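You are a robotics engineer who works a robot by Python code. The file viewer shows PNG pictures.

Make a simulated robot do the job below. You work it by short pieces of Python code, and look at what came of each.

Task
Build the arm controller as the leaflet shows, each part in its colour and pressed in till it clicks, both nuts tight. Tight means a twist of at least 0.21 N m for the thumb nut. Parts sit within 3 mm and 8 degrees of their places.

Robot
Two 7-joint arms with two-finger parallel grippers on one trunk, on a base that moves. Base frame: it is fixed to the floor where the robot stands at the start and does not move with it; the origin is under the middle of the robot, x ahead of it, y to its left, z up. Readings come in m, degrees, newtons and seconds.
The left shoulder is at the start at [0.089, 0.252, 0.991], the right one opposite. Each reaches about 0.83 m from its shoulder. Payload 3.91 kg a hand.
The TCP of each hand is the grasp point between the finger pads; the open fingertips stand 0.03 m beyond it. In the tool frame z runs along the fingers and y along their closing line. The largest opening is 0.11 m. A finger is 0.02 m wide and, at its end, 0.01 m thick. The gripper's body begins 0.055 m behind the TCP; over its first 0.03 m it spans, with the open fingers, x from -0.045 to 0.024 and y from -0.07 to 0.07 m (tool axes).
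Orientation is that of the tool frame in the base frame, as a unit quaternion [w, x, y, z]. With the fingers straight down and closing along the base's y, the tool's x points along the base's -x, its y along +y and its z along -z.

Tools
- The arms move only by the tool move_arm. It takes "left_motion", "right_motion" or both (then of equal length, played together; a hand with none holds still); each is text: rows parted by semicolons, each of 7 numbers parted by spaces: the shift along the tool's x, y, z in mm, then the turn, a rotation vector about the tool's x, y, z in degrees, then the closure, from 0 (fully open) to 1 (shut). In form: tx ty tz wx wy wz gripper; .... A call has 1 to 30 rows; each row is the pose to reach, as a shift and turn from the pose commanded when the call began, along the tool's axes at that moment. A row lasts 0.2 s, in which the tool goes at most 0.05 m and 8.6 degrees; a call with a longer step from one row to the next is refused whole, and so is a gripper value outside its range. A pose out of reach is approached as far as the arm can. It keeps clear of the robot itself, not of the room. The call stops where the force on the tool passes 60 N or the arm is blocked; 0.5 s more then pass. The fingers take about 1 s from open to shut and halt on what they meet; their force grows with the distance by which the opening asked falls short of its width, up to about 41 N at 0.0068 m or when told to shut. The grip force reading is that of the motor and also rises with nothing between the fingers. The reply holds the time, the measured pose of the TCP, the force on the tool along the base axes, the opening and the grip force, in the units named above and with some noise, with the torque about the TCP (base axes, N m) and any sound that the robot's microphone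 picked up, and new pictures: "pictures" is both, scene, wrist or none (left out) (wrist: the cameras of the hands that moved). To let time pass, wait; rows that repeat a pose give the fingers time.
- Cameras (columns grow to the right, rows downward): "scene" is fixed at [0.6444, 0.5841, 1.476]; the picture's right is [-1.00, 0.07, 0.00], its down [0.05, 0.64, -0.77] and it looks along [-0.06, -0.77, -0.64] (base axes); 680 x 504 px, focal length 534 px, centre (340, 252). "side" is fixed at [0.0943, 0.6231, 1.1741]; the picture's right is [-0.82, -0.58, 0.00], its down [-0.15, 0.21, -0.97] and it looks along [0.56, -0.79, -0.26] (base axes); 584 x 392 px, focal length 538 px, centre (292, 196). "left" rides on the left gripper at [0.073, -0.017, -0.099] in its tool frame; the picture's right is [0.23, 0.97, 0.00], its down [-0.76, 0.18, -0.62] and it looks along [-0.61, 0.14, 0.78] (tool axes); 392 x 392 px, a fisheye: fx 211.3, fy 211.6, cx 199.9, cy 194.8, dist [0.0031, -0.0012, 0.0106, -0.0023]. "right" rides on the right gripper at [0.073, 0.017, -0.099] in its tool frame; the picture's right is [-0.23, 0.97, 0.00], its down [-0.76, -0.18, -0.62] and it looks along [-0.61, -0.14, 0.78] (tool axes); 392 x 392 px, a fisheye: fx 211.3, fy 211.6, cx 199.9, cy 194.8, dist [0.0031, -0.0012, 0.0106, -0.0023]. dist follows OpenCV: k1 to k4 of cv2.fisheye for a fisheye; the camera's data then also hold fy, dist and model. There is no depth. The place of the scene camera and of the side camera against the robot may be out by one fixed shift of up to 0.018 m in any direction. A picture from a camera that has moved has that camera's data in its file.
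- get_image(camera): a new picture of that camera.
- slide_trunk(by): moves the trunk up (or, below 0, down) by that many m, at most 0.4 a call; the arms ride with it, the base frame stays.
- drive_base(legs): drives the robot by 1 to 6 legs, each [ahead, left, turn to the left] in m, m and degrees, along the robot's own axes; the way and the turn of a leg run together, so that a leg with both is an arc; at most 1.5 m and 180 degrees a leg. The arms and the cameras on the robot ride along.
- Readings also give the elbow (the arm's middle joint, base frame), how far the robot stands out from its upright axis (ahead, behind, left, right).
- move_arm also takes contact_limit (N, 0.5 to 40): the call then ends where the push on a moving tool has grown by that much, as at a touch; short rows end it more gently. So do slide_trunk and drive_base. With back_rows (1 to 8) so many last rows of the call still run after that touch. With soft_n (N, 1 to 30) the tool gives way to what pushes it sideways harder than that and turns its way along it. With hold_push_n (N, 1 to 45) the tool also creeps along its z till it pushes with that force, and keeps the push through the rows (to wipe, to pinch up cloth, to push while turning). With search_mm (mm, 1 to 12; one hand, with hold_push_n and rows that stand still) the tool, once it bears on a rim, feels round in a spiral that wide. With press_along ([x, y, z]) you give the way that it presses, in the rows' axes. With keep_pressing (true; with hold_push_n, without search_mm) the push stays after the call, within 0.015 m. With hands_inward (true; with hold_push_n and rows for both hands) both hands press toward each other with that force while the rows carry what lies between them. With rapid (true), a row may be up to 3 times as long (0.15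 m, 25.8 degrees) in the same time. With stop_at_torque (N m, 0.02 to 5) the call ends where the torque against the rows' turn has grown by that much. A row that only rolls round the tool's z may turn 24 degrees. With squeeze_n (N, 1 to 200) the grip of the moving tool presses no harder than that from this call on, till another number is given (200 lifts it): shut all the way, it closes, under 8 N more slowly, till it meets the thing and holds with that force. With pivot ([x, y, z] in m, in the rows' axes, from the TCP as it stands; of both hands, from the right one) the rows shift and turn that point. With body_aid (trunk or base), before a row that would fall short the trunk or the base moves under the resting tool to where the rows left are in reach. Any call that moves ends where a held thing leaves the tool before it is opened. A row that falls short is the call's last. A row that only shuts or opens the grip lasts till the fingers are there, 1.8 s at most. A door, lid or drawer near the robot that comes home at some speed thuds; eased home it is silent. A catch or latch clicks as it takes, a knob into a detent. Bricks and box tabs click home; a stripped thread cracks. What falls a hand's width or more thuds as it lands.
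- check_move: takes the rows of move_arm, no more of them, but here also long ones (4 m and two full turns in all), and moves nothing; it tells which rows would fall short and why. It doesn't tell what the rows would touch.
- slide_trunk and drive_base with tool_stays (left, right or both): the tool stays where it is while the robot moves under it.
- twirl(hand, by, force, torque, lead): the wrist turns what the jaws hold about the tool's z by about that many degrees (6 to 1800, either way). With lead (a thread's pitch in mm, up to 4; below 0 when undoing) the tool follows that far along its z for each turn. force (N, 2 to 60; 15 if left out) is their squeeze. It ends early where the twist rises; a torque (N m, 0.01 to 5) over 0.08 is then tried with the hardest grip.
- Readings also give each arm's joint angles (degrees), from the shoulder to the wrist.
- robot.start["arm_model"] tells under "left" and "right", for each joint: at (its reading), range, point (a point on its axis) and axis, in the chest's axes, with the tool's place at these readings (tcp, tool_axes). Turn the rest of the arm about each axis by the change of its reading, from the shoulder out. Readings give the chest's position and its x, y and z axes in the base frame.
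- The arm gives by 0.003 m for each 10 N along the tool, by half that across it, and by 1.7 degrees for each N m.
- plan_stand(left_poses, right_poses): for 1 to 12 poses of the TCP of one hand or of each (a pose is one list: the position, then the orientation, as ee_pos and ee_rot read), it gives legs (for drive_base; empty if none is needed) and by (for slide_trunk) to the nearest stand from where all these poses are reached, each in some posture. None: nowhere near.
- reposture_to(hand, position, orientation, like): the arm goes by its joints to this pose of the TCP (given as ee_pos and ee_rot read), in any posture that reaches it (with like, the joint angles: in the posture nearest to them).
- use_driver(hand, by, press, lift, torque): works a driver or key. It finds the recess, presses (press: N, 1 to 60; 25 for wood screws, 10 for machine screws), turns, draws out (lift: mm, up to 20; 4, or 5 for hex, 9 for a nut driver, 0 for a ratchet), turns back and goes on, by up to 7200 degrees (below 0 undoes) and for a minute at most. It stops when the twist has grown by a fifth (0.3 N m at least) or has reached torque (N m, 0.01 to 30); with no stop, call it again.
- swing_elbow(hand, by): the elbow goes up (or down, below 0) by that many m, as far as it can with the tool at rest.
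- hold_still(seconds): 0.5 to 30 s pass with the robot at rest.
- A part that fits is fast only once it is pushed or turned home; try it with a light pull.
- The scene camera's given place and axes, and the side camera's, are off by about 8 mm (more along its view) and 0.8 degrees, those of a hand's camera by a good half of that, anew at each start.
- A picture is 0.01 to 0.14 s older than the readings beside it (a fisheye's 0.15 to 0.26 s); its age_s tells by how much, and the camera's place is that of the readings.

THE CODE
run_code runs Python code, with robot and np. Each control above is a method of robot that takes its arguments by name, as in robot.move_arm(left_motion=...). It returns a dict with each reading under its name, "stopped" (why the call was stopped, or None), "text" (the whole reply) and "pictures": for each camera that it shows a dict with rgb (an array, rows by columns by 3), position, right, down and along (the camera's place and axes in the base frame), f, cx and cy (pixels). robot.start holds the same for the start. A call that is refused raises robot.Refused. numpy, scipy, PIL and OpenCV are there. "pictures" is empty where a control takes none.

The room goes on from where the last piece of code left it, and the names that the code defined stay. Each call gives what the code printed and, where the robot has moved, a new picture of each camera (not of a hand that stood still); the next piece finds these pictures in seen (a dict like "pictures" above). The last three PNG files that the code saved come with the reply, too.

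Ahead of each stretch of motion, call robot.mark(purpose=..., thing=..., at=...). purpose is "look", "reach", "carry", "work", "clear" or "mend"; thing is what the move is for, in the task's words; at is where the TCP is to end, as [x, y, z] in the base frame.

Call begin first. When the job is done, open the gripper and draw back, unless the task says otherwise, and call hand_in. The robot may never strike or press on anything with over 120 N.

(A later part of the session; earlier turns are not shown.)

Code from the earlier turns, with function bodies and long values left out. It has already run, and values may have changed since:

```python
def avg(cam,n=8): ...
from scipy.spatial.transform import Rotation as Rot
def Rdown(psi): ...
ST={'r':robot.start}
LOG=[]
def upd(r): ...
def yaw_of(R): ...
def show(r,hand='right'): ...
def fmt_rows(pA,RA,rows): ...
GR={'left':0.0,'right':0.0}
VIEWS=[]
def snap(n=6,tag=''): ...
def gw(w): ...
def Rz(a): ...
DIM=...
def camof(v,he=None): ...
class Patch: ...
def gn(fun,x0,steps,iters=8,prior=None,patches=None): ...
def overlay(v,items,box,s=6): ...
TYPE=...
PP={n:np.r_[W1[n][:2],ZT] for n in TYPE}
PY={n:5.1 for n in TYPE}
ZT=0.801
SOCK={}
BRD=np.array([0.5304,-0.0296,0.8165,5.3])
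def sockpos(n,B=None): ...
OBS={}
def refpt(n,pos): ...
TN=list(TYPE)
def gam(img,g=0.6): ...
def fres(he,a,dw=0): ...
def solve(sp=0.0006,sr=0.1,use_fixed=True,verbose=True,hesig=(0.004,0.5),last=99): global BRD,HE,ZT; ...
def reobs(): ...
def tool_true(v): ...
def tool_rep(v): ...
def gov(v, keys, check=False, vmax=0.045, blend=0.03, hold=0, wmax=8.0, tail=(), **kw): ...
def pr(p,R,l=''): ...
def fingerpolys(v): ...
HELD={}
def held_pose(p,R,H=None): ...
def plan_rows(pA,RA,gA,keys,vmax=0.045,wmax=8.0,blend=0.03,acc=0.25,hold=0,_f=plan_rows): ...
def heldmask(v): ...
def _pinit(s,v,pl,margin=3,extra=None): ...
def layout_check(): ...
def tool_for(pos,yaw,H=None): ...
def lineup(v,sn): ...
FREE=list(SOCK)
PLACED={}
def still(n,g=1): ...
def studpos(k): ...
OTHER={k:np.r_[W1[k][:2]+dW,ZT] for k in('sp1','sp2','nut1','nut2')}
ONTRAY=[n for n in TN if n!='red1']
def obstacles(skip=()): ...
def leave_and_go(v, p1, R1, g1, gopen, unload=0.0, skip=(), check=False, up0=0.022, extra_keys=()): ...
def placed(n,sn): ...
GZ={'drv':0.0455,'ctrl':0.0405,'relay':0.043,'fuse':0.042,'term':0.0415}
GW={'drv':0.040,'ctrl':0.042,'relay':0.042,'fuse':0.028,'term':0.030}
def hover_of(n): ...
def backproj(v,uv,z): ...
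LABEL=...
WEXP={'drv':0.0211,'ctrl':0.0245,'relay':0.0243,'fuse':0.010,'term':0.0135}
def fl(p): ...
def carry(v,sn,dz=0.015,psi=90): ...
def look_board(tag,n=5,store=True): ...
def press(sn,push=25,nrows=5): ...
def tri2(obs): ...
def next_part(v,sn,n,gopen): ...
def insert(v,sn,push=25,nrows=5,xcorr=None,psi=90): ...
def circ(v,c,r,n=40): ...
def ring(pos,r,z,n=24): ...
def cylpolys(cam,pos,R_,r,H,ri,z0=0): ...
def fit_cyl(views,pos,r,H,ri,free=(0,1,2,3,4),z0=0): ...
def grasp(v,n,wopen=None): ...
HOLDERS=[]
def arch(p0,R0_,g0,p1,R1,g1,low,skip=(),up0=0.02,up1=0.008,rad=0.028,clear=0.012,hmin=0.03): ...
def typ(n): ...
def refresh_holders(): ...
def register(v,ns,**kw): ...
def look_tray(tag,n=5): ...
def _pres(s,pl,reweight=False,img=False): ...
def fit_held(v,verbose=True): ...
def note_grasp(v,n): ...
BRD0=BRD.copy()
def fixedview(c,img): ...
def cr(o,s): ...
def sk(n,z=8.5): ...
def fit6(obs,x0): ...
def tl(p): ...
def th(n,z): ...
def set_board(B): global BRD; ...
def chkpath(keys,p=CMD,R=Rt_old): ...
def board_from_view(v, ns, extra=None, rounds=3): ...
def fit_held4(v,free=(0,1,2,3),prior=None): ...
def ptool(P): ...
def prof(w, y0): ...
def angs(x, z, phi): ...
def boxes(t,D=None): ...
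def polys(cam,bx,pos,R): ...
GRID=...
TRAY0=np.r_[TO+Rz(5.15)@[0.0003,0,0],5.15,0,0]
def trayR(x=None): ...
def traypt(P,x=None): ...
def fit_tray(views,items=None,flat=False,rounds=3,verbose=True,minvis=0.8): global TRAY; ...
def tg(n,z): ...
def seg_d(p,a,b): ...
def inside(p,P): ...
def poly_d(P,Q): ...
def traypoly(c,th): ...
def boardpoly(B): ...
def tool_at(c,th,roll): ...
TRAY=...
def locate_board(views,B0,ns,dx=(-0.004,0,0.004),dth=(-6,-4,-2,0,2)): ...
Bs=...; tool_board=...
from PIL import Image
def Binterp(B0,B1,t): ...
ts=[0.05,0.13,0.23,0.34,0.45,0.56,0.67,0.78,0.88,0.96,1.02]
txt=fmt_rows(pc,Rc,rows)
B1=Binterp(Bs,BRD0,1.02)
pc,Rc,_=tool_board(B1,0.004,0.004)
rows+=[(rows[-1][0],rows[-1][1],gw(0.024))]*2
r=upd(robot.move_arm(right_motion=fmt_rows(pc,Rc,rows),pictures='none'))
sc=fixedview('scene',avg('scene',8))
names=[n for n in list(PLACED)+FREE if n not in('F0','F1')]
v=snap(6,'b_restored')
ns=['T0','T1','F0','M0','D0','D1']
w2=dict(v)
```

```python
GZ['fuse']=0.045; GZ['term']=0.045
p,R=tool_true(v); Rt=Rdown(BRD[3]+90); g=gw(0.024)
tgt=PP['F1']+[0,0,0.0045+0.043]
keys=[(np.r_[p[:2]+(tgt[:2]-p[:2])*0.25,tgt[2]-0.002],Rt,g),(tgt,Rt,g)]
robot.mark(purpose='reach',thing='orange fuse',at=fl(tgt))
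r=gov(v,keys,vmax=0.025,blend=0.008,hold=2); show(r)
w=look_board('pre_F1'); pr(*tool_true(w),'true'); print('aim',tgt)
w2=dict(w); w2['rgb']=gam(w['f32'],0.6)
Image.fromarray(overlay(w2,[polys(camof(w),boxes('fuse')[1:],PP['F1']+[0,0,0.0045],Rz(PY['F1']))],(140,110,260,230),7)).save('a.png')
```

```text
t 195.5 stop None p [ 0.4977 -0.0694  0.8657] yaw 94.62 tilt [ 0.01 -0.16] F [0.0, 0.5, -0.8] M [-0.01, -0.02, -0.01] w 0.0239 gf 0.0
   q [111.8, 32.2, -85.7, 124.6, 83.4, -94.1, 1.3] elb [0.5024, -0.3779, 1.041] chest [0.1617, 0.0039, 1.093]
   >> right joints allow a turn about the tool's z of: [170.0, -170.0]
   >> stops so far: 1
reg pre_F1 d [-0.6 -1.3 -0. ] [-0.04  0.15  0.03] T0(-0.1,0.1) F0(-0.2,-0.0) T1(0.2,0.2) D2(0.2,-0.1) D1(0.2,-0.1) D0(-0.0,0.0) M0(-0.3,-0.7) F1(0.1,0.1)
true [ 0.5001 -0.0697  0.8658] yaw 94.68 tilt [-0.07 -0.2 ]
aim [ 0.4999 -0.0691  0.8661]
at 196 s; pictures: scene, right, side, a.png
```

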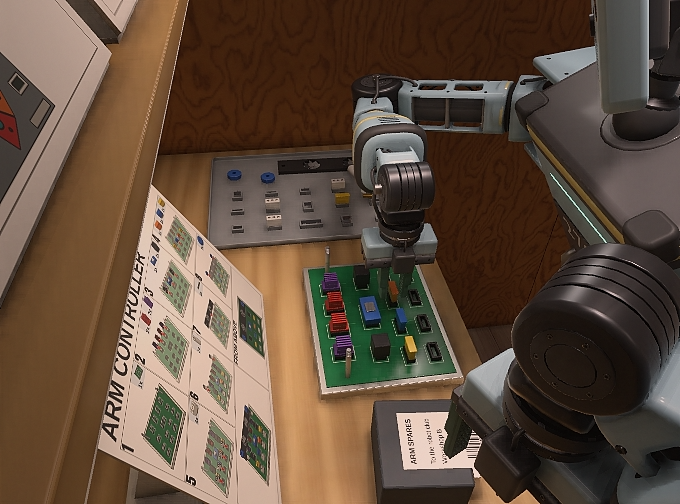

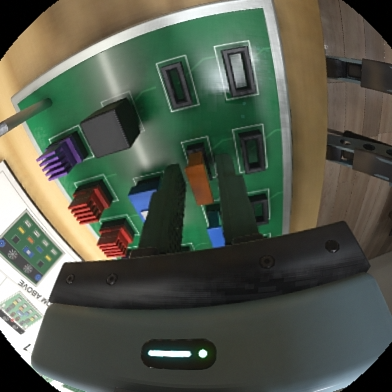

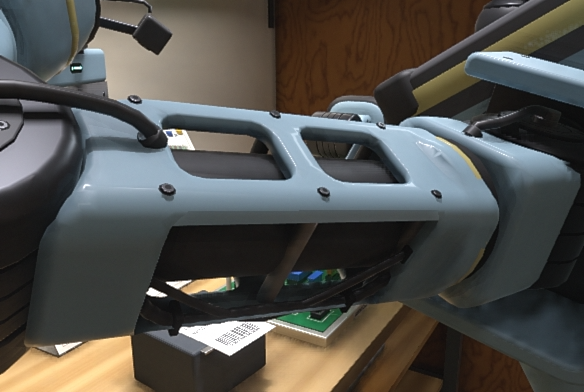

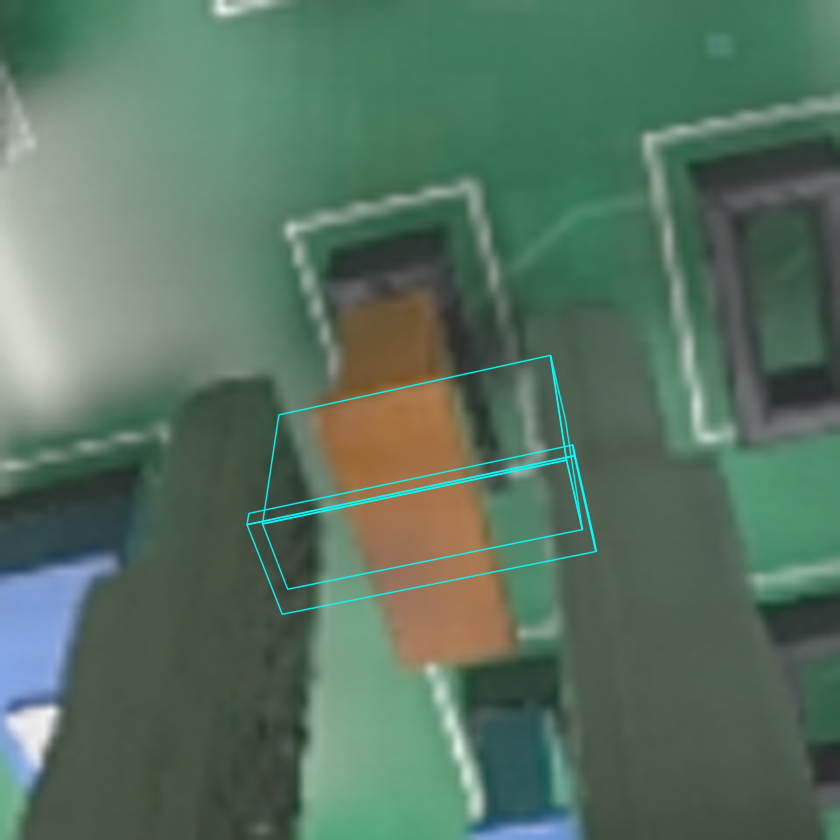

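```python
cam=camof(w); bx=boxes('fuse')[1:]; Rp=Rz(BRD[3]+90)
mk=lambda x:polys(cam,bx,PP['F1']+Rz(BRD[3])@np.array([x[0],0,x[1]])/1000,Rp)
P=Patch(w,mk([0,4.5]),margin=2); x,e=gn(lambda x,rw:P.res(mk(x),rw),[0,4.5],[0.2,0.2],10); print('fuse offset',x,e)
p,R=tool_true(w); tgt=PP['F1']+[0,0,0.0475]
robot.mark(purpose='reach',thing='orange fuse',at=fl(tgt))
r=upd(robot.move_arm(right_motion=fmt_rows(p,R,[(tgt,Rdown(BRD[3]+90),gw(0.024)),(tgt,Rdown(BRD[3]+90),1)]),pictures='none')); show(r); GR['right']=1
HELD.clear(); HELD.update(n='fuseO',t='fuse',o=np.array([0,0,0.0475-x[1]/1000]),pitch=0)
if abs(r['right_width']-0.0106)<0.0006:
    robot.mark(purpose='work',thing='press the orange fuse into its socket',at=fl(tgt-[0,0,0.0045]))
    w,ok=press('F1',25,6); print(ok)
```

```text
fuse offset [-0.0058  4.3577] 6.32095505734882
t 196.2 stop None p [ 0.4984 -0.0692  0.8666] yaw 95.11 tilt [0.07 0.25] F [0.1, 0.1, 0.2] M [0.0, -0.02, 0.02] w 0.0108 gf 41.1
   q [111.7, 32.4, -85.5, 124.7, 83.2, -93.7, 0.7] elb [0.5008, -0.3797, 1.0365] chest [0.1618, 0.0039, 1.093]
   >> right joints allow a turn about the tool's z of: [170.0, -170.0]
   >> stops so far: 1
t 197.8 stop None p [ 0.4983 -0.0685  0.8617] yaw 95.10 tilt [0.55 0.43] F [1.0, -4.5, 28.1] M [-0.09, -0.05, 0.01] w 0.0108 gf 40.9
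   q [111.0, 32.4, -85.9, 124.8, 81.9, -93.4, 0.7] elb [0.4978, -0.3789, 1.0343] chest [0.1606, 0.0032, 1.0941]
   >> right joints allow a turn about the tool's z of: [170.0, -170.0]
   >> heard: snap
   >> stops so far: 1
reg p_fuseO d [-0.9 -0.7 -0.9] [0.   0.18 0.06] T0(-0.2,0.2) F0(-0.1,0.0) T1(0.1,0.2) T2(0.3,0.1) D2(0.2,-0.0) D1(0.1,-0.0) D0(0.0,-0.0) M0(-0.2,-0.9)
part - socket (board x,y,z mm) [ 0.52  0.75 -0.57] yaw 0.14 tilt [-0.41 -0.46]
True
at 198 s; pictures: scene, right, side
```

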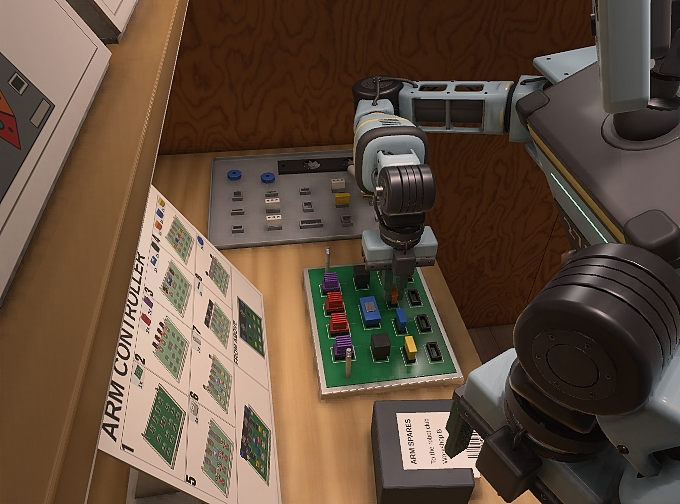

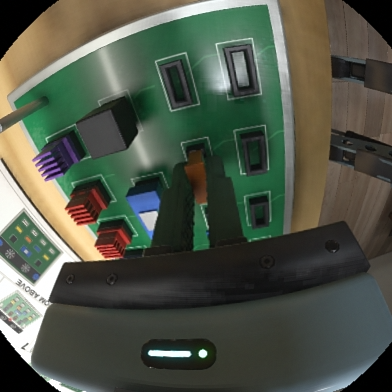

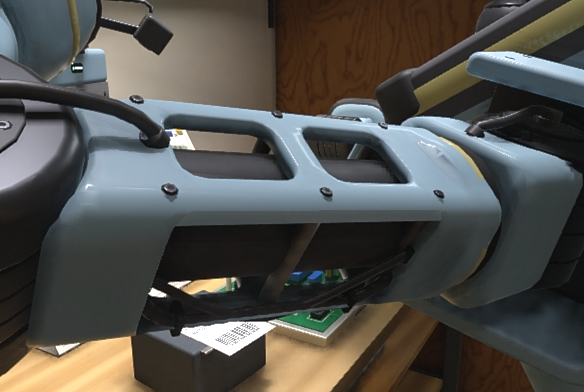

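```python
HELD.clear()
print([x['tag'] for x in VIEWS][-30:])
print(DIM)
wv=[x for x in VIEWS if x['tag']=='pre_F1'][-1]
w2=dict(wv); w2['rgb']=gam(wv['f32'],0.6)
Image.fromarray(overlay(w2,[polys(camof(wv),boxes(typ(n)),PP[n],Rz(PY[n])) for n in ['M1','M0','D1','D2','D0']],(20,85,200,265),6)).save('a.png')
sc=fixedview('scene',avg('scene',12))
w2=dict(sc); w2['rgb']=gam(sc['f32'],0.6)
Image.fromarray(overlay(w2,[polys(camof(sc),boxes(typ(n)),PP[n],Rz(PY[n])) for n in PLACED],(310,260,450,380),9)).save('b.png')
```

```text
['h_rel2', 'pre_fuseY2', 'g_fuseY2', 'h_fuseY2', 'pre_fuseB', 'g_fuseB', 'h_fuseB', 'pre_fuseO', 'g_fuseO', 'h_fuseO', 'm1', 'm2', 'm3', 'm4', 'm5', 'm6', 'm7', 'm8', 'm9', 'm10', 'm11', 'm12', 'm13', 'm14', 'm15', 'm16', 'm17', 'pre_slide', 'b_restored', 'pre_F1']
{'fuse': {'px': np.float64(27.2377157259929), 'py': np.float64(12.501598557271151), 'ph': np.float64(9.440454617381423), 'bx': np.float64(28.219413562964288), 'by': np.float64(7.778949474944746), 'cx': np.float64(29.91301310499043), 'cy': np.float64(10.646116091025412), 'ch': np.float64(1.7681144624918006), 'H': np.float64(30.444492215543768)}, 'term': {'px': np.float64(29.80669664123037), 'py': np.float64(14.852570771709956), 'ph': np.float64(9.502289848967132), 'bx': np.float64(29.668958093949634), 'by': np.float64(13.95892083865582), 'H': np.float64(26.24857727871388)}, 'relay': {'px': np.float64(22.9662584575704), 'py': np.float64(17.114483890150353), 'ph': np.float64(9.916311002499182), 'bx': np.float64(24.76044664748301), 'by': np.float64(24.869843429778662), 'H': np.float64(35.15770510919959)}, 'ctrl': {'px': np.float64(47.24600399510922), 'py': np.float64(18.928547813265883), 'ph': np.float64(10.067096370801275), 'bx': np.float64(50.978779754417914), 'by': np.float64(25.11413437089761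), 'H': np.float64(20.364919271343624), 'cx': np.float64(19.956350863726772), 'cy': np.float64(15.424349092787914), 'ch': np.float64(3.293287011584864)}, 'drv': {'px': np.float64(22.02374200872506), 'py': np.float64(28.376675050886945), 'ph': np.float64(8.581113839769076), 'bx': np.float64(21.1246468484271), 'by': np.float64(29.443261075506925), 'bh': np.float64(4.175922776617097), 'sx': np.float64(19.678166446868495), 'sy': np.float64(21.62639263956151), 'fz': np.float64(22.52212104726876), 'ft': 1.6, 'H': np.float64(30.681599606781887)}, 'sT': {'ix': np.float64(8.101468659954282), 'iy': np.float64(23.05121904260608), 'w': np.float64(3.7281912387917675), 'h': np.float64(8.291345637646993), 'g': np.float64(3.382224184004225)}, 'sF': {'ix': np.float64(5.969718438354103), 'iy': np.float64(22.17297516028713), 'w': np.float64(3.203127455856959), 'h': np.float64(8.433861709778197), 'g': np.float64(3.405008361252386)}, 'sD': {'ix': np.float64(21.8062104411253), 'iy': np.float64(15.61274114402466), 'w': np.float64(3.3196242057257725), 'h': np.float64(8.700924430713695), 'g': np.float64(3.50936811723359)}, 'sR': {'ix': np.float64(10.034702472646863), 'iy': np.float64(17.652865649390048), 'w': np.float64(3.3445949706900415), 'h': np.float64(8.690389596971805), 'g': np.float64(3.402554633729675)}, 'sC': {'ix': np.float64(13.500240075498635), 'iy': np.float64(41.013726849075425), 'w': np.float64(3.580147693154936), 'h': np.float64(9.004780137249382), 'g': np.float64(3.3598411063136044)}, 'H_fuse': {'ox': np.float64(28.28311606436575), 'oy': np.float64(12.181214317243967), 'w': np.float64(3.261296264299984), 'h': 9.1}, 'H_term': {'ox': 29.6, 'oy': 14.4, 'w': 3, 'h': 9.1}, 'H_relay': {'ox': np.float64(23.416030031386395), 'oy': np.float64(15.708743885139581), 'w': np.float64(2.868732210193666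), 'h': 9.1}, 'H_ctrl': {'ox': np.float64(47.5266331608091), 'oy': np.float64(19.940092769406277), 'w': np.float64(3.0833407487941313), 'h': 9.1}, 'H_drv': {'ox': np.float64(21.497275285878334), 'oy': np.float64(27.66012438792902), 'w': np.float64(2.8898060866411575), 'h': 9.1}}
at 198 s; pictures: a.png, b.png
```

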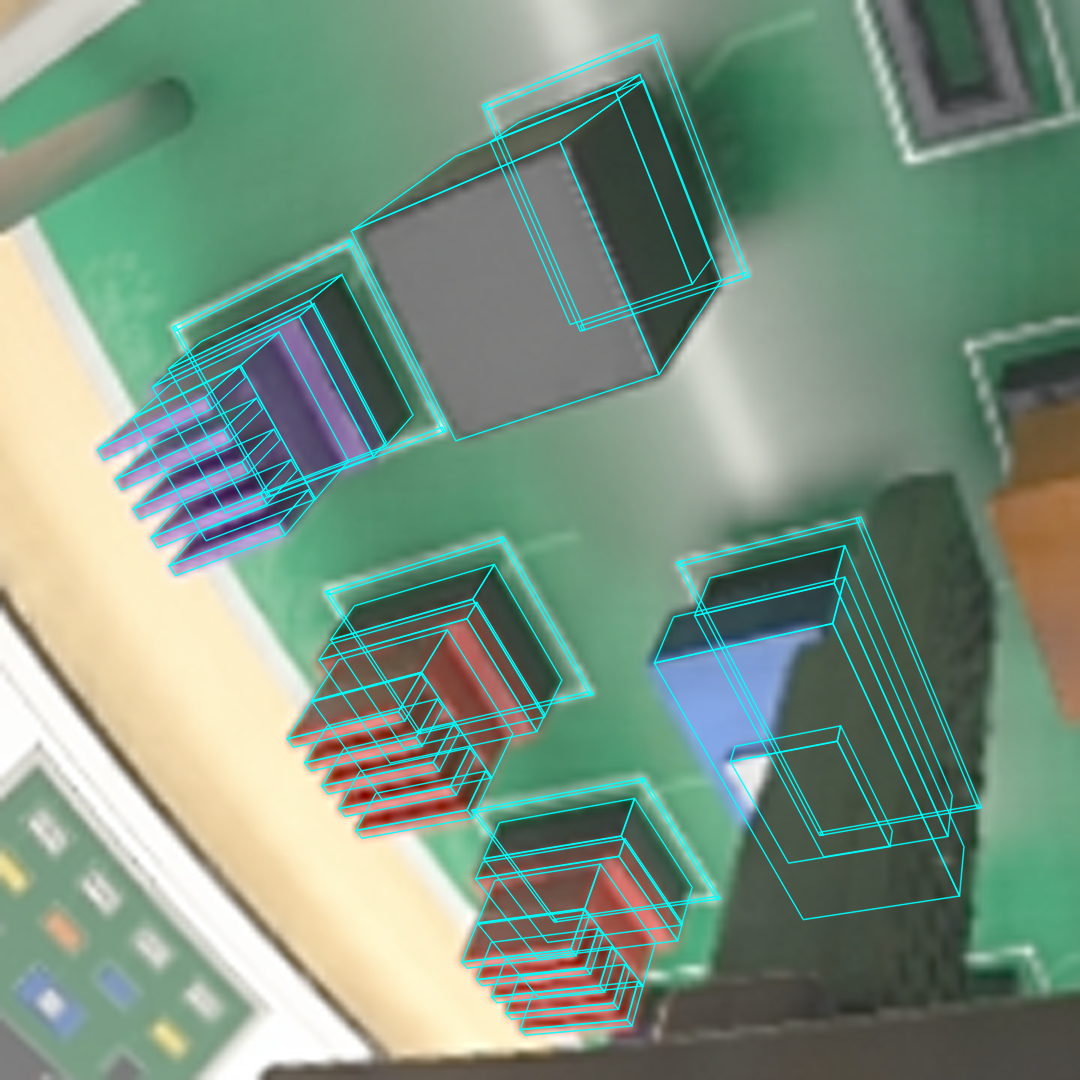

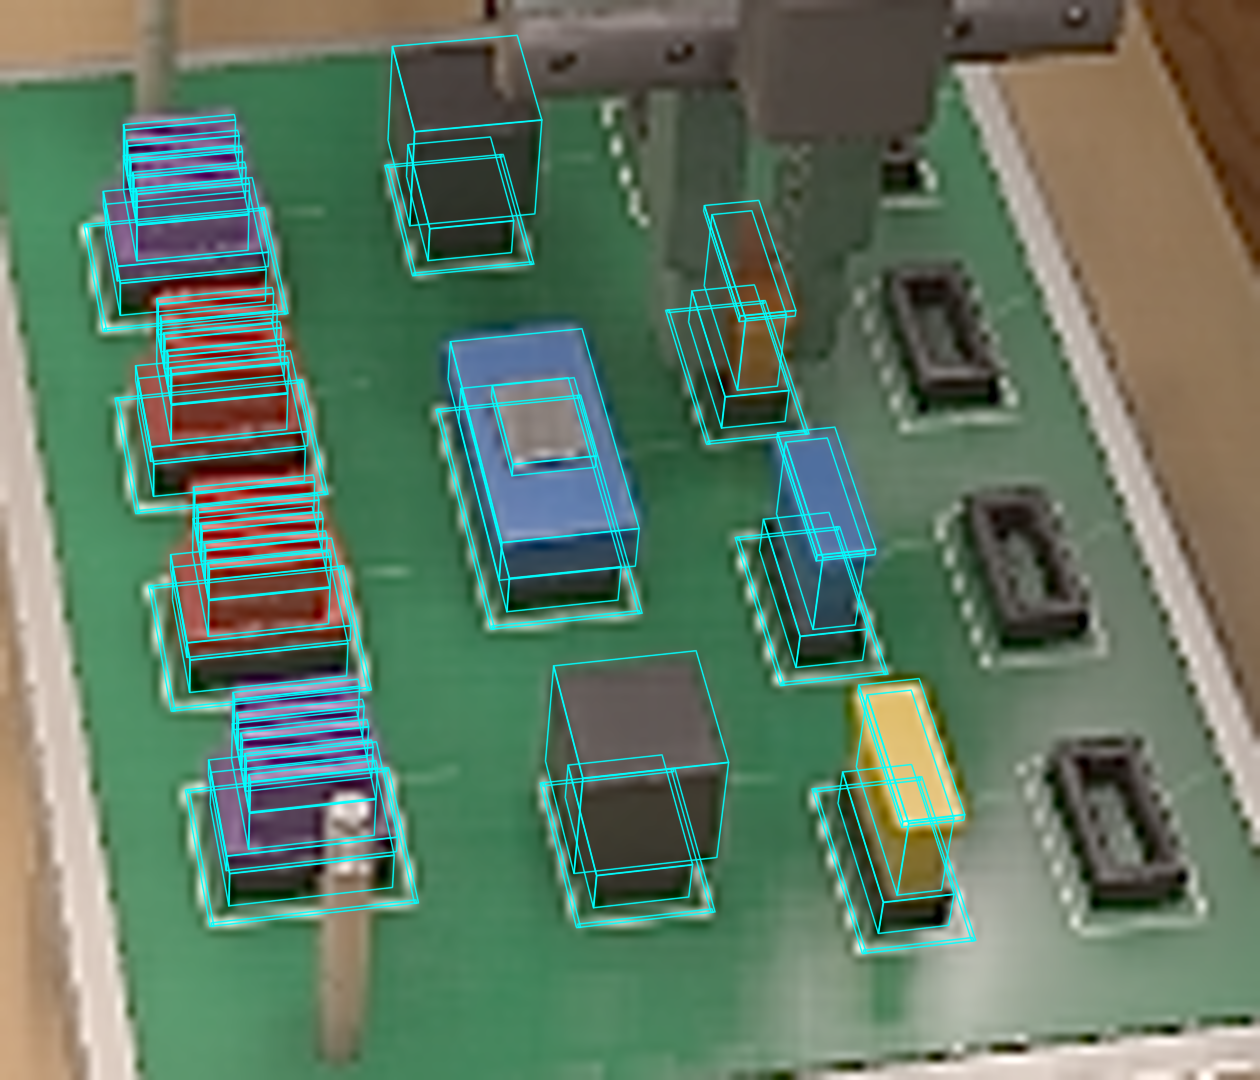

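```python
def seatfit(views,n,B=None,free=(2,)):
    B=BRD if B is None else B
    pos=sockpos(n,B); t=PLACED[n]
    bxs=boxes(SOCK[n][2]+'+'+t); ns_=len(boxes(SOCK[n][2]))
    sock=boxes(SOCK[n][2]); part=boxes(t)[1:]
    Ps=[]
    def mk(v,x):
        y=np.zeros(6); y[list(free)]=x
        Rp=Rz(B[3])@Rot.from_rotvec(y[3:],degrees=True).as_matrix()@Rz(0 if t=='drv' and False else 90)
        return polys(camof(v),part,pos+Rz(B[3])@y[:3]/1000,Rp)
    for v in views:
        P=Patch(v,mk(v,np.zeros(len(free))),margin=2)
        if P.ok and P.vis>0.3: Ps.append((v,P))
    if not Ps: return None
    x,e=gn(lambda x,rw:np.concatenate([P.res(mk(v,x),rw) for v,P in Ps]),np.zeros(len(free)),[0.2]*len(free),10)
    return x.round(2),round(e,1),[round(P.vis,2) for _,P in Ps]
V={x['tag']:x for x in VIEWS}
for n in ['M1','M0','M2','D0','D1','D2','D3','F2','F3']:
    print(n,'scene',seatfit([sc],n),'now',seatfit([V['pre_F1']],n),'before',[seatfit([V[k]],n,BRD0) for k in('h_fuseY2','h_fuseB')])
```

```text
M1 scene (array([0.32]), np.float64(7.4), [np.float64(1.1)]) now None before [(array([-0.09]), np.float64(6.9), [np.float64(1.04)]), (array([0.33]), np.float64(6.6), [np.float64(1.04)])]
M0 scene (array([-1.98]), np.float64(6.1), [np.float64(1.1)]) now (array([-0.19]), np.float64(5.5), [np.float64(1.03)]) before [None, (array([-0.62]), np.float64(5.1), [np.float64(1.04)])]
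M2 scene (array([-2.16]), np.float64(5.1), [np.float64(1.09)]) now None before [(array([0.19]), np.float64(4.8), [np.float64(1.03)]), None]
D0 scene (array([0.28]), np.float64(7.9), [np.float64(1.14)]) now (array([0.14]), np.float64(8.3), [np.float64(1.05)]) before [None, (array([-0.05]), np.float64(8.2), [np.float64(1.06)])]
D1 scene (array([0.29]), np.float64(8.4), [np.float64(1.11)]) now (array([0.17]), np.float64(8.2), [np.float64(1.04)]) before [(array([-0.03]), np.float64(7.6), [np.float64(1.01)]), (array([0.35]), np.float64(8.3), [np.float64(1.04)])]
D2 scene (array([0.35]), np.float64(9.1), [np.float64(1.11)]) now (array([0.16]), np.float64(7.6), [np.float64(0.78)]) before [(array([0.32]), np.float64(8.5), [np.float64(1.06)]), (array([0.14]), np.float64(8.1), [np.float64(1.05)])]
D3 scene (array([0.33]), np.float64(9.6), [np.float64(1.11)]) now None before [(array([0.1]), np.float64(8.2), [np.float64(1.05)]), (array([0.11]), np.float64(8.0), [np.float64(1.06)])]
F2 scene (array([-0.08]), np.float64(5.8), [np.float64(1.15)]) now (array([0.89]), np.float64(5.9), [np.float64(0.58)]) before [(array([-4.64]), np.float64(9.6), [np.float64(1.07)]), None]
F3 scene (array([-0.58]), np.float64(8.9), [np.float64(1.15)]) now None before [None, None]
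at 198 s; pictures: none, as the robot has not moved
```

```python
print(TRAY, TRAY0, GRID, ONTRAY, TN, OTHER, ZT)
for n in TN: print(n, PP[n], PY[n], traypt(GRID[n]) if False else '')
w2=dict(sc); w2['rgb']=gam(sc['f32'],0.6)
Image.fromarray(overlay(w2,[],(200,140,420,260),6)).save('b.png')
```

```text
[ 0.484  -0.3303  0.8023  5.1968  0.      0.    ] [ 0.4859 -0.3305  0.8023  5.15    0.      0.    ] {'fuseB': (0, 0), 'red1': (75, 0), 'ctrl': (150, 0), 'term1': (225, 0), 'rel1': (300, 0), 'term2': (0, -60), 'fuseY1': (75, -60), 'pur1': (150, -60), 'term3': (225, -60), 'fuseY2': (300, -60), 'pur2': (0, -120), 'term4': (75, -120), 'rel2': (150, -120), 'fuseO': (225, -120), 'red2': (300, -120)} ['fuseY1', 'term1', 'term2', 'term3', 'term4'] ['fuseB', 'fuseY1', 'fuseY2', 'fuseO', 'term1', 'term2', 'term3', 'term4', 'rel1', 'rel2', 'ctrl', 'red1', 'red2', 'pur1', 'pur2'] {'nut1': array([ 0.7468, -0.4951,  0.8017]), 'nut2': array([ 0.8113, -0.4979,  0.8017])} 0.8023282075103739
fuseB [ 0.484  -0.3303  0.8023] 5.19675778160716 
fuseY1 [ 0.5641 -0.3833  0.8023] 5.19675778160716 
fuseY2 [ 0.7882 -0.3629  0.8023] 5.19675778160716 
fuseO [ 0.719  -0.4294  0.8023] 5.19675778160716 
term1 [ 0.7081 -0.3099  0.8023] 5.19675778160716 
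term2 [ 0.4895 -0.3901  0.8023] 5.19675778160716 
term3 [ 0.7135 -0.3697  0.8023] 5.19675778160716 
term4 [ 0.5696 -0.443   0.8023] 5.19675778160716 
rel1 [ 0.7828 -0.3031  0.8023] 5.19675778160716 
rel2 [ 0.6443 -0.4362  0.8023] 5.19675778160716 
ctrl [ 0.6334 -0.3167  0.8023] 5.19675778160716 
red1 [ 0.5587 -0.3235  0.8023] 5.19675778160716 
red2 [ 0.7937 -0.4226  0.8023] 5.19675778160716 
pur1 [ 0.6388 -0.3765  0.8023] 5.19675778160716 
pur2 [ 0.4949 -0.4498  0.8023] 5.19675778160716
at 198 s; pictures: b.png
```

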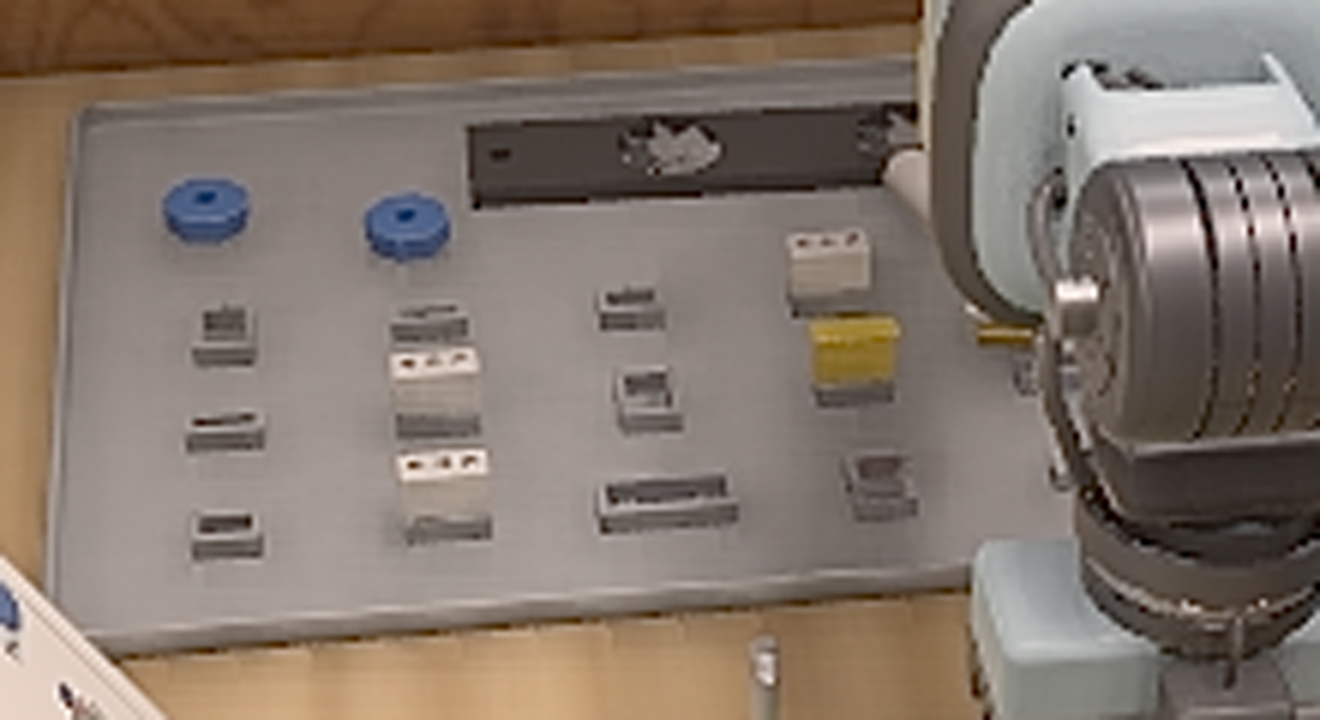

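```python
OTHER['sp1']=traypt((-45,-165,0)); ONTRAY.remove('term2'); refresh_holders()
n='fuseY1'
robot.mark(purpose='reach',thing=LABEL[n],at=fl(PP[n]+[0,0,GZ['fuse']]))
r=leave_and_go(w,hover_of(n),Rdown(5.15),gw(0.028),gw(0.024),unload=0.012,skip=('F1',)); show(r)
v=look_tray('pre_'+n); pr(*tool_true(v),'true'); print('aim',hover_of(n))
w2=dict(v); w2['rgb']=gam(v['f32'],0.8)
Image.fromarray(overlay(w2,[polys(camof(v),boxes(typ(k)),PP[k],Rz(PY[k])) for k in ONTRAY+HOLDERS],(0,0,392,280),3.5)).save('a.png')
```

```text
21 rows, top 0.906 every row is in reach
t 202.5 stop None p [ 0.5623 -0.3844  0.8731] yaw 5.16 tilt [-0.67 -0.49] F [0.1, 0.3, 0.1] M [-0.03, 0.0, -0.01] w 0.0281 gf 0.0
   q [107.3, 78.6, -78.4, 115.4, 86.9, -90.3, 35.5] elb [0.3145, -0.5606, 1.0656] chest [0.1609, 0.005, 1.0949]
   >> right joints allow a turn about the tool's z of: [130.0, -200.0]
   >> stops so far: 1
reg pre_fuseY1 d [ 0.9 -5.1  0.4] [ 0.03 -0.01  0.18] fuseY1(-0.1,0.4) term4(0.7,-0.6) H_fuseB(-0.3,-0.3) H_term2(-0.1,-0.0) H_ctrl(0.0,0.1) H_red1(0.2,0.2) H_pur2(-0.1,0.1)
true [ 0.5633 -0.3889  0.8736] yaw 5.35 tilt [-0.55 -0.4 ]
aim [ 0.5641 -0.3833  0.8718]
at 203 s; pictures: scene, right, side, a.png
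```

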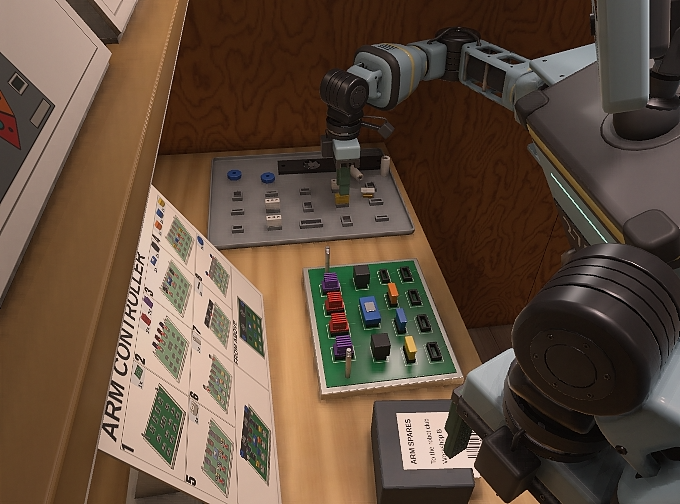

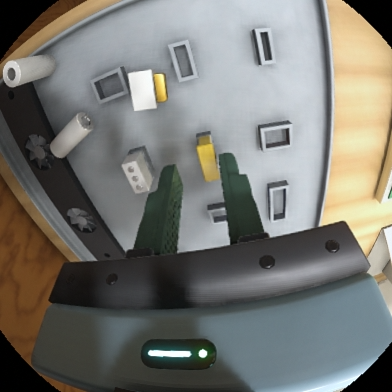

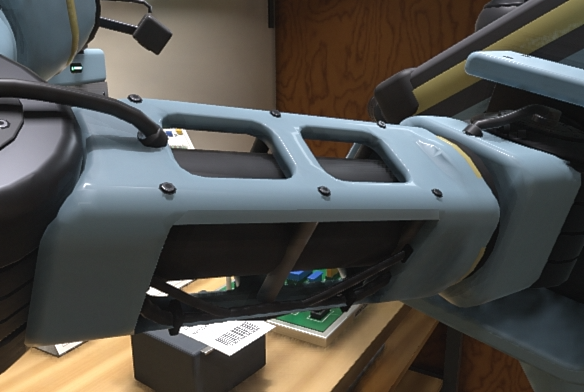

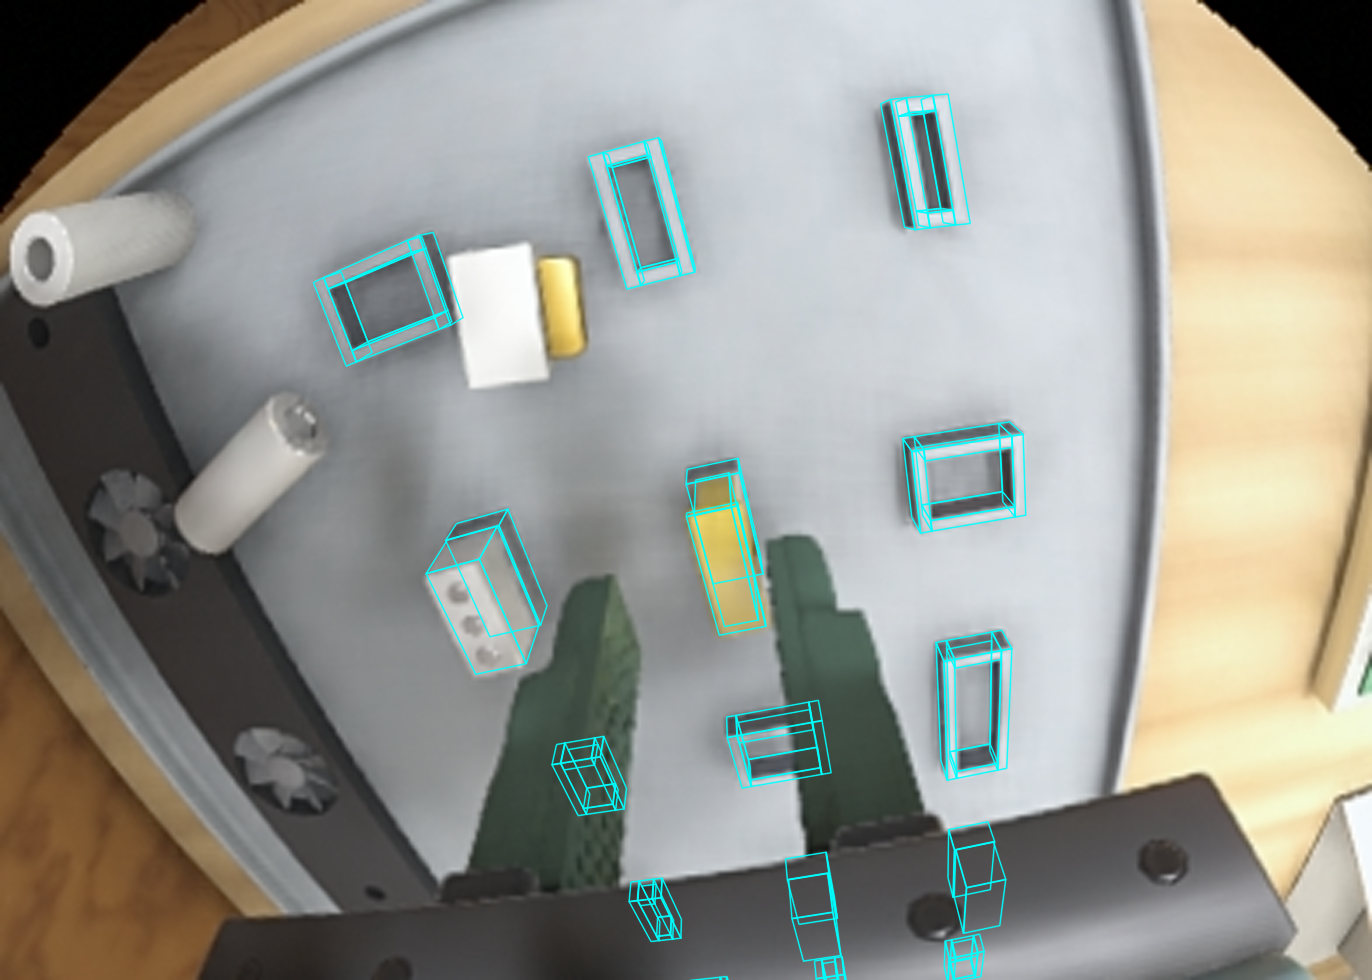

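```python
sc=fixedview('scene',avg('scene',10)); Tb=TRAY.copy()
fit_tray([sc],['H_red1','H_ctrl','H_fuseB','H_rel1','H_fuseY2','H_red2','term1','term3','H_term2'],flat=True); Tsc=TRAY.copy()
print(v['dpose'], V['pre_fuseB']['dpose'], V['pre_fuseY2']['dpose'], V['pre_fuseO']['dpose'])
TRAY=Tb
```

```text
tray [ 0.4843 -0.3242  0.8023  4.7456  0.      0.    ] scene_now/H_red1(0.0,-0.0) scene_now/H_ctrl(-0.2,-0.1) scene_now/H_fuseB(-0.3,-0.0) scene_now/H_rel1(-0.1,-0.1) scene_now/H_fuseY2(0.1,-0.1) scene_now/H_red2(-0.0,-0.0) scene_now/term1(0.2,0.2) scene_now/term3(0.2,0.3) scene_now/H_term2(0.1,-0.0)
[ 0.0009 -0.0051  0.0004  0.0006 -0.0002  0.0032] [ 0.0012 -0.0006 -0.0012  0.001  -0.0001 -0.0022] [ 0.0022 -0.0011  0.0001 -0.0021 -0.0003 -0.0013] [ 0.0007 -0.0021  0.002  -0.002   0.0032 -0.0027]
at 203 s; pictures: none, as the robot has not moved
```

```python
def set_tray(T):
    global TRAY
    TRAY=np.array(T,float)
    for n in TN: PP[n]=traypt((*GRID[n],0)); PY[n]=TRAY[3]
    refresh_holders()
set_tray(Tsc)
register(v,ONTRAY+HOLDERS,sp=0.0015,sr=0.12); pr(*tool_true(v),'true'); print(hover_of('fuseY1'))
def posefit(views,bx,p0,R0,free=(0,1,3,4,5),margin=2,its=12,extra=None):
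    def full(x):
        y=np.zeros(6); y[list(free)]=x; return p0+y[:3]/1000,Rot.from_rotvec(y[3:],degrees=True).as_matrix()@R0
    x=np.zeros(len(free))
    for rd in range(2):
        Ps=[(w_,Patch(w_,polys(camof(w_),bx,*full(x)),margin=margin,extra=extra)) for w_ in views]
        x,e=gn(lambda x,rw:np.concatenate([P.res(polys(camof(w_),bx,*full(x)),rw) for w_,P in Ps]),x,[0.2]*len(free),its)
    return x,e,full(x)
for k in('fuseY1','term4'):
    x,e,(pp_,Rp)=posefit([v,sc],boxes(TYPE[k])[1:],PP[k],Rz(PY[k]),free=(0,1,2,3,4,5)); print(k,x.round(2),e)
w2=dict(v); w2['rgb']=gam(v['f32'],0.9)
Image.fromarray(overlay(w2,[],(110,110,240,210),10)).save('a.png')
```

```text
reg pre_fuseY1 d [0.8 0.6 0.3] [ 0.14 -0.02 -0.13] fuseY1(-0.1,0.3) term4(0.6,-0.7) H_fuseB(-0.1,-0.3) H_term2(0.1,-0.1) H_ctrl(-0.2,0.2) H_red1(0.1,0.3) H_pur2(-0.1,-0.0)
true [ 0.5631 -0.3835  0.8736] yaw 5.04 tilt [-0.55 -0.29]
[ 0.564  -0.3778  0.8718]
fuseY1 [-0.16  2.28 -0.21  3.76  1.23  0.39] 8.02706840768526
term4 [ 0.14 -0.08  2.15 -1.03 -0.81  1.51] 7.283171925054311
at 203 s; pictures: a.png
```

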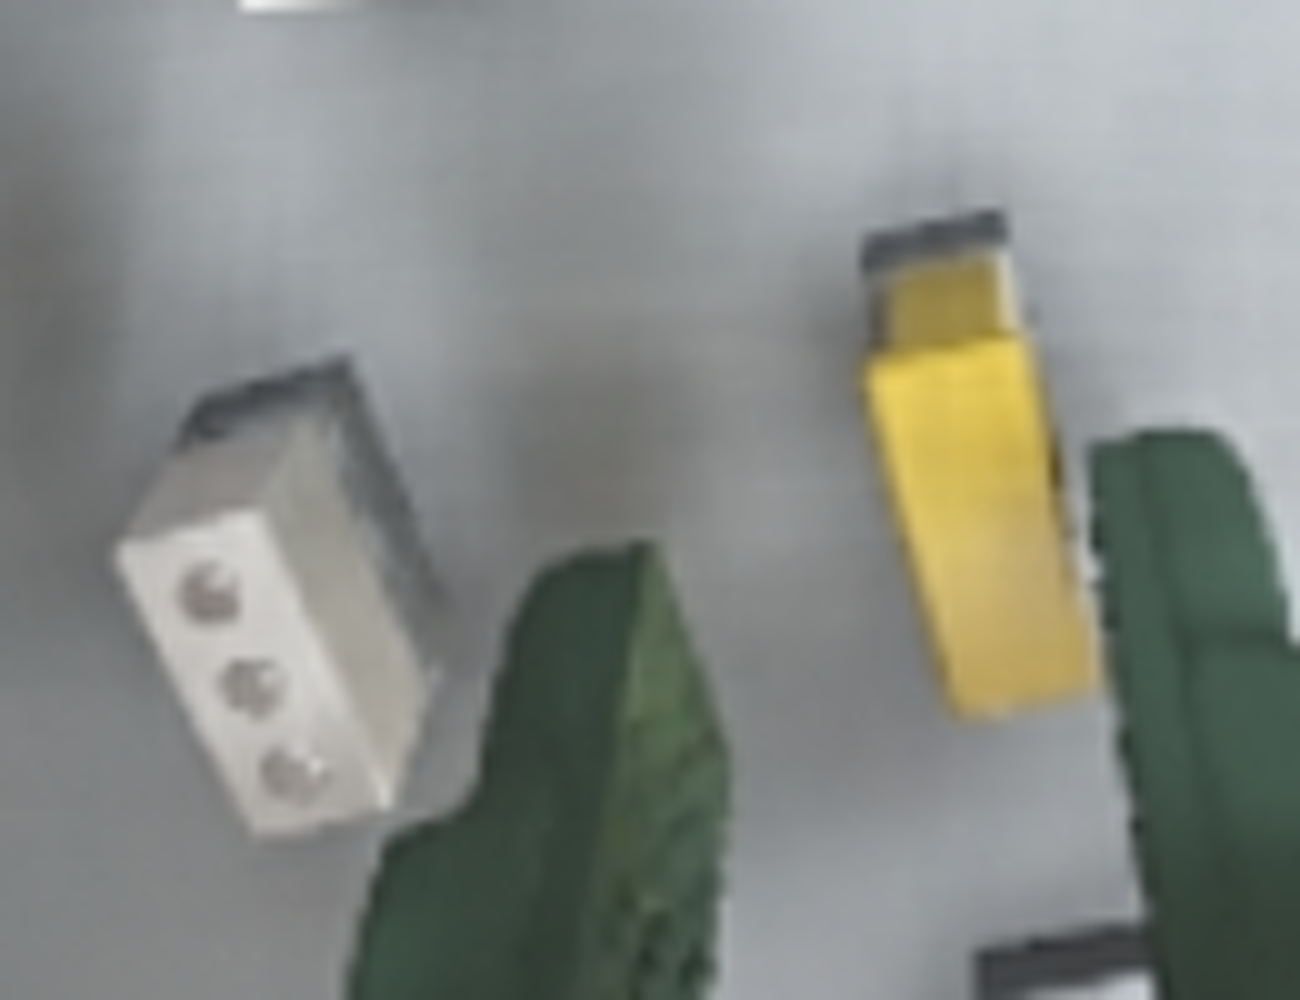

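```python
def grasp(v,n,wopen=None,shift=True):
    t=TYPE[n]; Rt=Rdown(PY[n])
    if shift and (v['tag'],n) in OBS:
        q=backproj(v,OBS[(v['tag'],n)],refpt(n,PP[n])[2]); print('part shift',((q[:2]-PP[n][:2])*1000).round(2)); PP[n][:2]=q[:2]
    tgt=PP[n]+[0,0,GZ[t]]; p,R=tool_true(v); g=GR['right'] if wopen is None else gw(wopen)
    robot.mark(purpose='reach',thing=LABEL[n],at=fl(tgt))
    mid=np.r_[tgt[:2],p[2]-0.008]
    r=gov(v,[(mid,Rt,g),(tgt,Rt,g)],vmax=0.022,blend=0.004,hold=1,tail=(1,)); show(r)
    ONTRAY.remove(n); w=snap(5,'g_'+n)
    HELD.clear(); HELD.update(n=n,t=t,o=np.array([0,0,GZ[t]]),pitch=0)
    register(w,ONTRAY+HOLDERS,extra=heldmask(w),sp=0.0015,sr=0.12)
    note_grasp(w,n); x,_=fit_held(w); HELD['x_g']=x
    return w,abs(r['right_width']-WEXP[t])<0.0005 and r['stopped'] is None and HELD['o'][2]>0.0432
w,ok=grasp(v,'fuseY1'); print(ok)
w2=dict(w); w2['rgb']=gam(w['f32'],0.7)
Image.fromarray(overlay(w2,[],(140,110,260,230),8)).save('a.png')
```

```text
part shift [-0.29  0.15]
t 204.1 stop None p [ 0.5632 -0.3773  0.8473] yaw 4.59 tilt [-0.11 -0.12] F [0.4, 0.5, 0.7] M [0.02, 0.02, -0.02] w 0.0107 gf 40.9
   q [104.2, 77.9, -79.5, 115.6, 84.5, -86.3, 36.9] elb [0.3125, -0.5581, 1.0592] chest [0.1609, 0.005, 1.0949]
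   >> right joints allow a turn about the tool's z of: [130.0, -210.0]
   >> stops so far: 1
reg g_fuseY1 d [-0.6  1.3 -0.9] [ 0.17 -0.04 -0.07] term4(0.4,-0.3) H_fuseB(-0.2,-0.1) H_term2(-0.0,-0.1) H_ctrl(-0.1,0.3) H_red1(0.1,0.4) H_pur2(-0.1,-0.1)
in hand [-0.01 -0.66 45.56] pitch 0.02
held offset (tool x,y mm) [-0.45 -0.61] rms 7.3
True
at 204 s; pictures: scene, right, side, a.png
```

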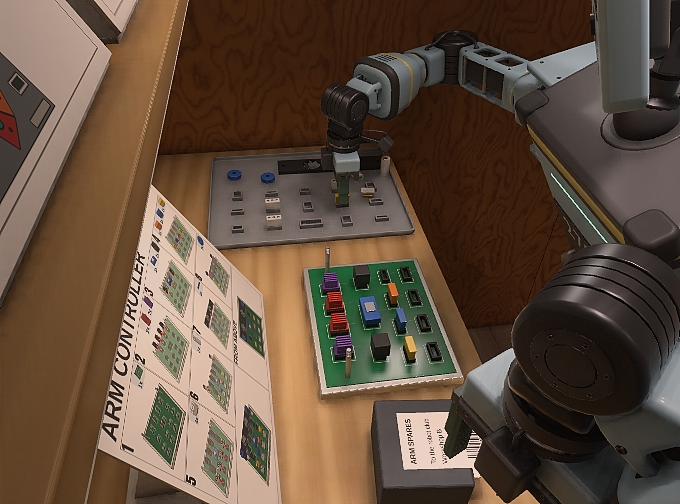

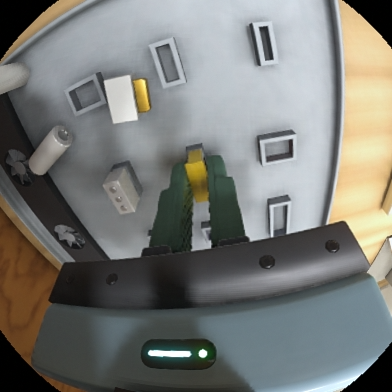

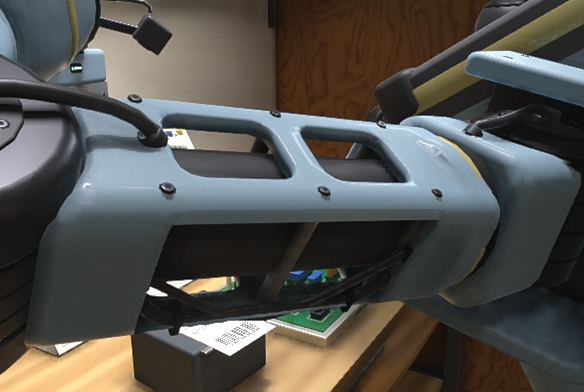

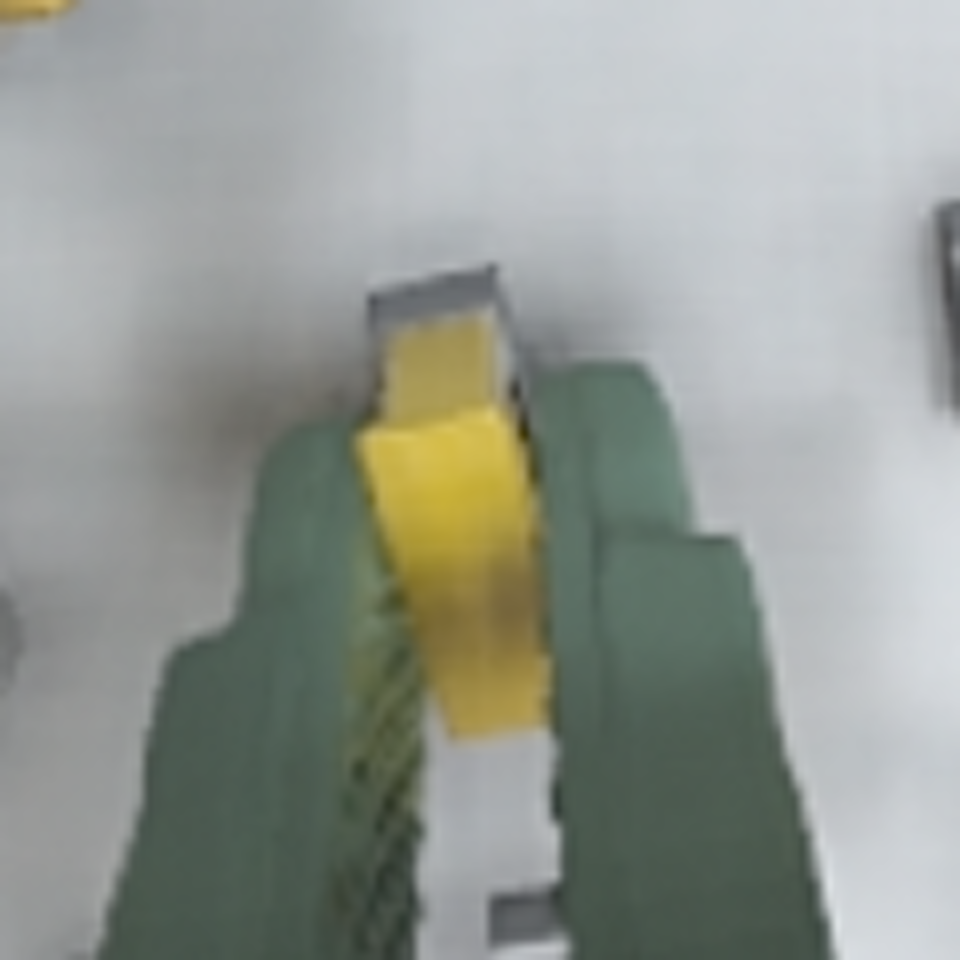

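```python
def lift_free(w,h=0.013):
    n=HELD['n']; p,R=tool_true(w); z0=ST['r']['right_ee_pos'][2]; f0=ST['r']['right_wrist_force'][2]
    rows=[(p+[0,0,z],R,1) for z in(0.003,0.008,h)]
    r=upd(robot.move_arm(right_motion=fmt_rows(p,R,rows),contact_limit=4,pictures='none')); show(r)
    ok=r['stopped'] is None and r['right_wrist_force'][2]>-2.0
    return (p+[0,0,h],R),ok
def carry2(pR,sn,dz=0.015,psi=90,up0=0.008):
    n=HELD['n']; p,R=pR; pt,Rt=tool_for(PP[sn]+[0,0,dz],BRD[3]+psi)
    keys,zmax=arch(p,R,1,pt,Rt,1,HELD['o'][2],up0=up0,up1=0.008)
    rows=plan_rows(p,R,1,keys,blend=0,hold=2); txt=fmt_rows(p,R,rows); c=robot.check_move(right_motion=txt)['text']; print(len(rows),c,'top %.3f'%zmax)
    if 'every' not in c: return None
    r=upd(robot.move_arm(right_motion=txt,pictures='none')); LOG.append(r); show(r)
    w=look_board('h_'+n); x,pl=fit_held(w); HELD['x_h']=x; lineup(w,sn)
    w2=dict(w); w2['rgb']=gam(w['f32'],0.55)
    Image.fromarray(overlay(w2,[pl,polys(camof(w),boxes(typ(sn)),PP[sn],Rz(PY[sn]))],(145,110,255,220),6)).save('a.png')
    return w
robot.mark(purpose='carry',thing=LABEL['fuseY1'],at=fl(tool_for(PP['F0'],BRD[3]+90)[0]))
pR,ok=lift_free(w); print(ok)
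if ok: v=carry2(pR,'F0')
```

```text
t 205.2 stop None p [ 0.5626 -0.3782  0.8593] yaw 4.59 tilt [-0.11 -0.12] F [-0.9, 0.7, 0.1] M [-0.01, 0.01, 0.01] w 0.0108 gf 41.2
   q [105.2, 78.2, -78.3, 115.9, 85.7, -88.2, 36.9] elb [0.3149, -0.5587, 1.0626] chest [0.1609, 0.005, 1.0949]
   >> right joints allow a turn about the tool's z of: [130.0, -200.0]
   >> stops so far: 1
True
18 every row is in reach top 0.901
t 208.9 stop None p [ 0.5027 -0.1304  0.8786] yaw 95.19 tilt [ 0.26 -0.39] F [0.2, -1.0, 0.5] M [0.05, -0.02, 0.02] w 0.0108 gf 41.0
   q [110.8, 43.4, -82.9, 129.2, 84.5, -95.1, -6.1] elb [0.47, -0.4378, 1.0468] chest [0.1612, 0.0032, 1.098]
   >> right joints allow a turn about the tool's z of: [180.0, -160.0]
   >> stops so far: 1
reg h_fuseY1 d [-0.4 -2.3 -0.5] [-0.06  0.06  0.03] T0(0.0,0.0) T1(0.1,0.0) D1(0.2,-0.1) D0(0.0,-0.0) M0(-0.4,-0.0)
held offset (tool x,y mm) [-0.67 -0.08] rms 6.1
part - socket (board x,y,z mm) [-0.12 -0.64 14.47] yaw 0.25 tilt [-0.17  0.27]
at 209 s; pictures: scene, right, side, a.png
```

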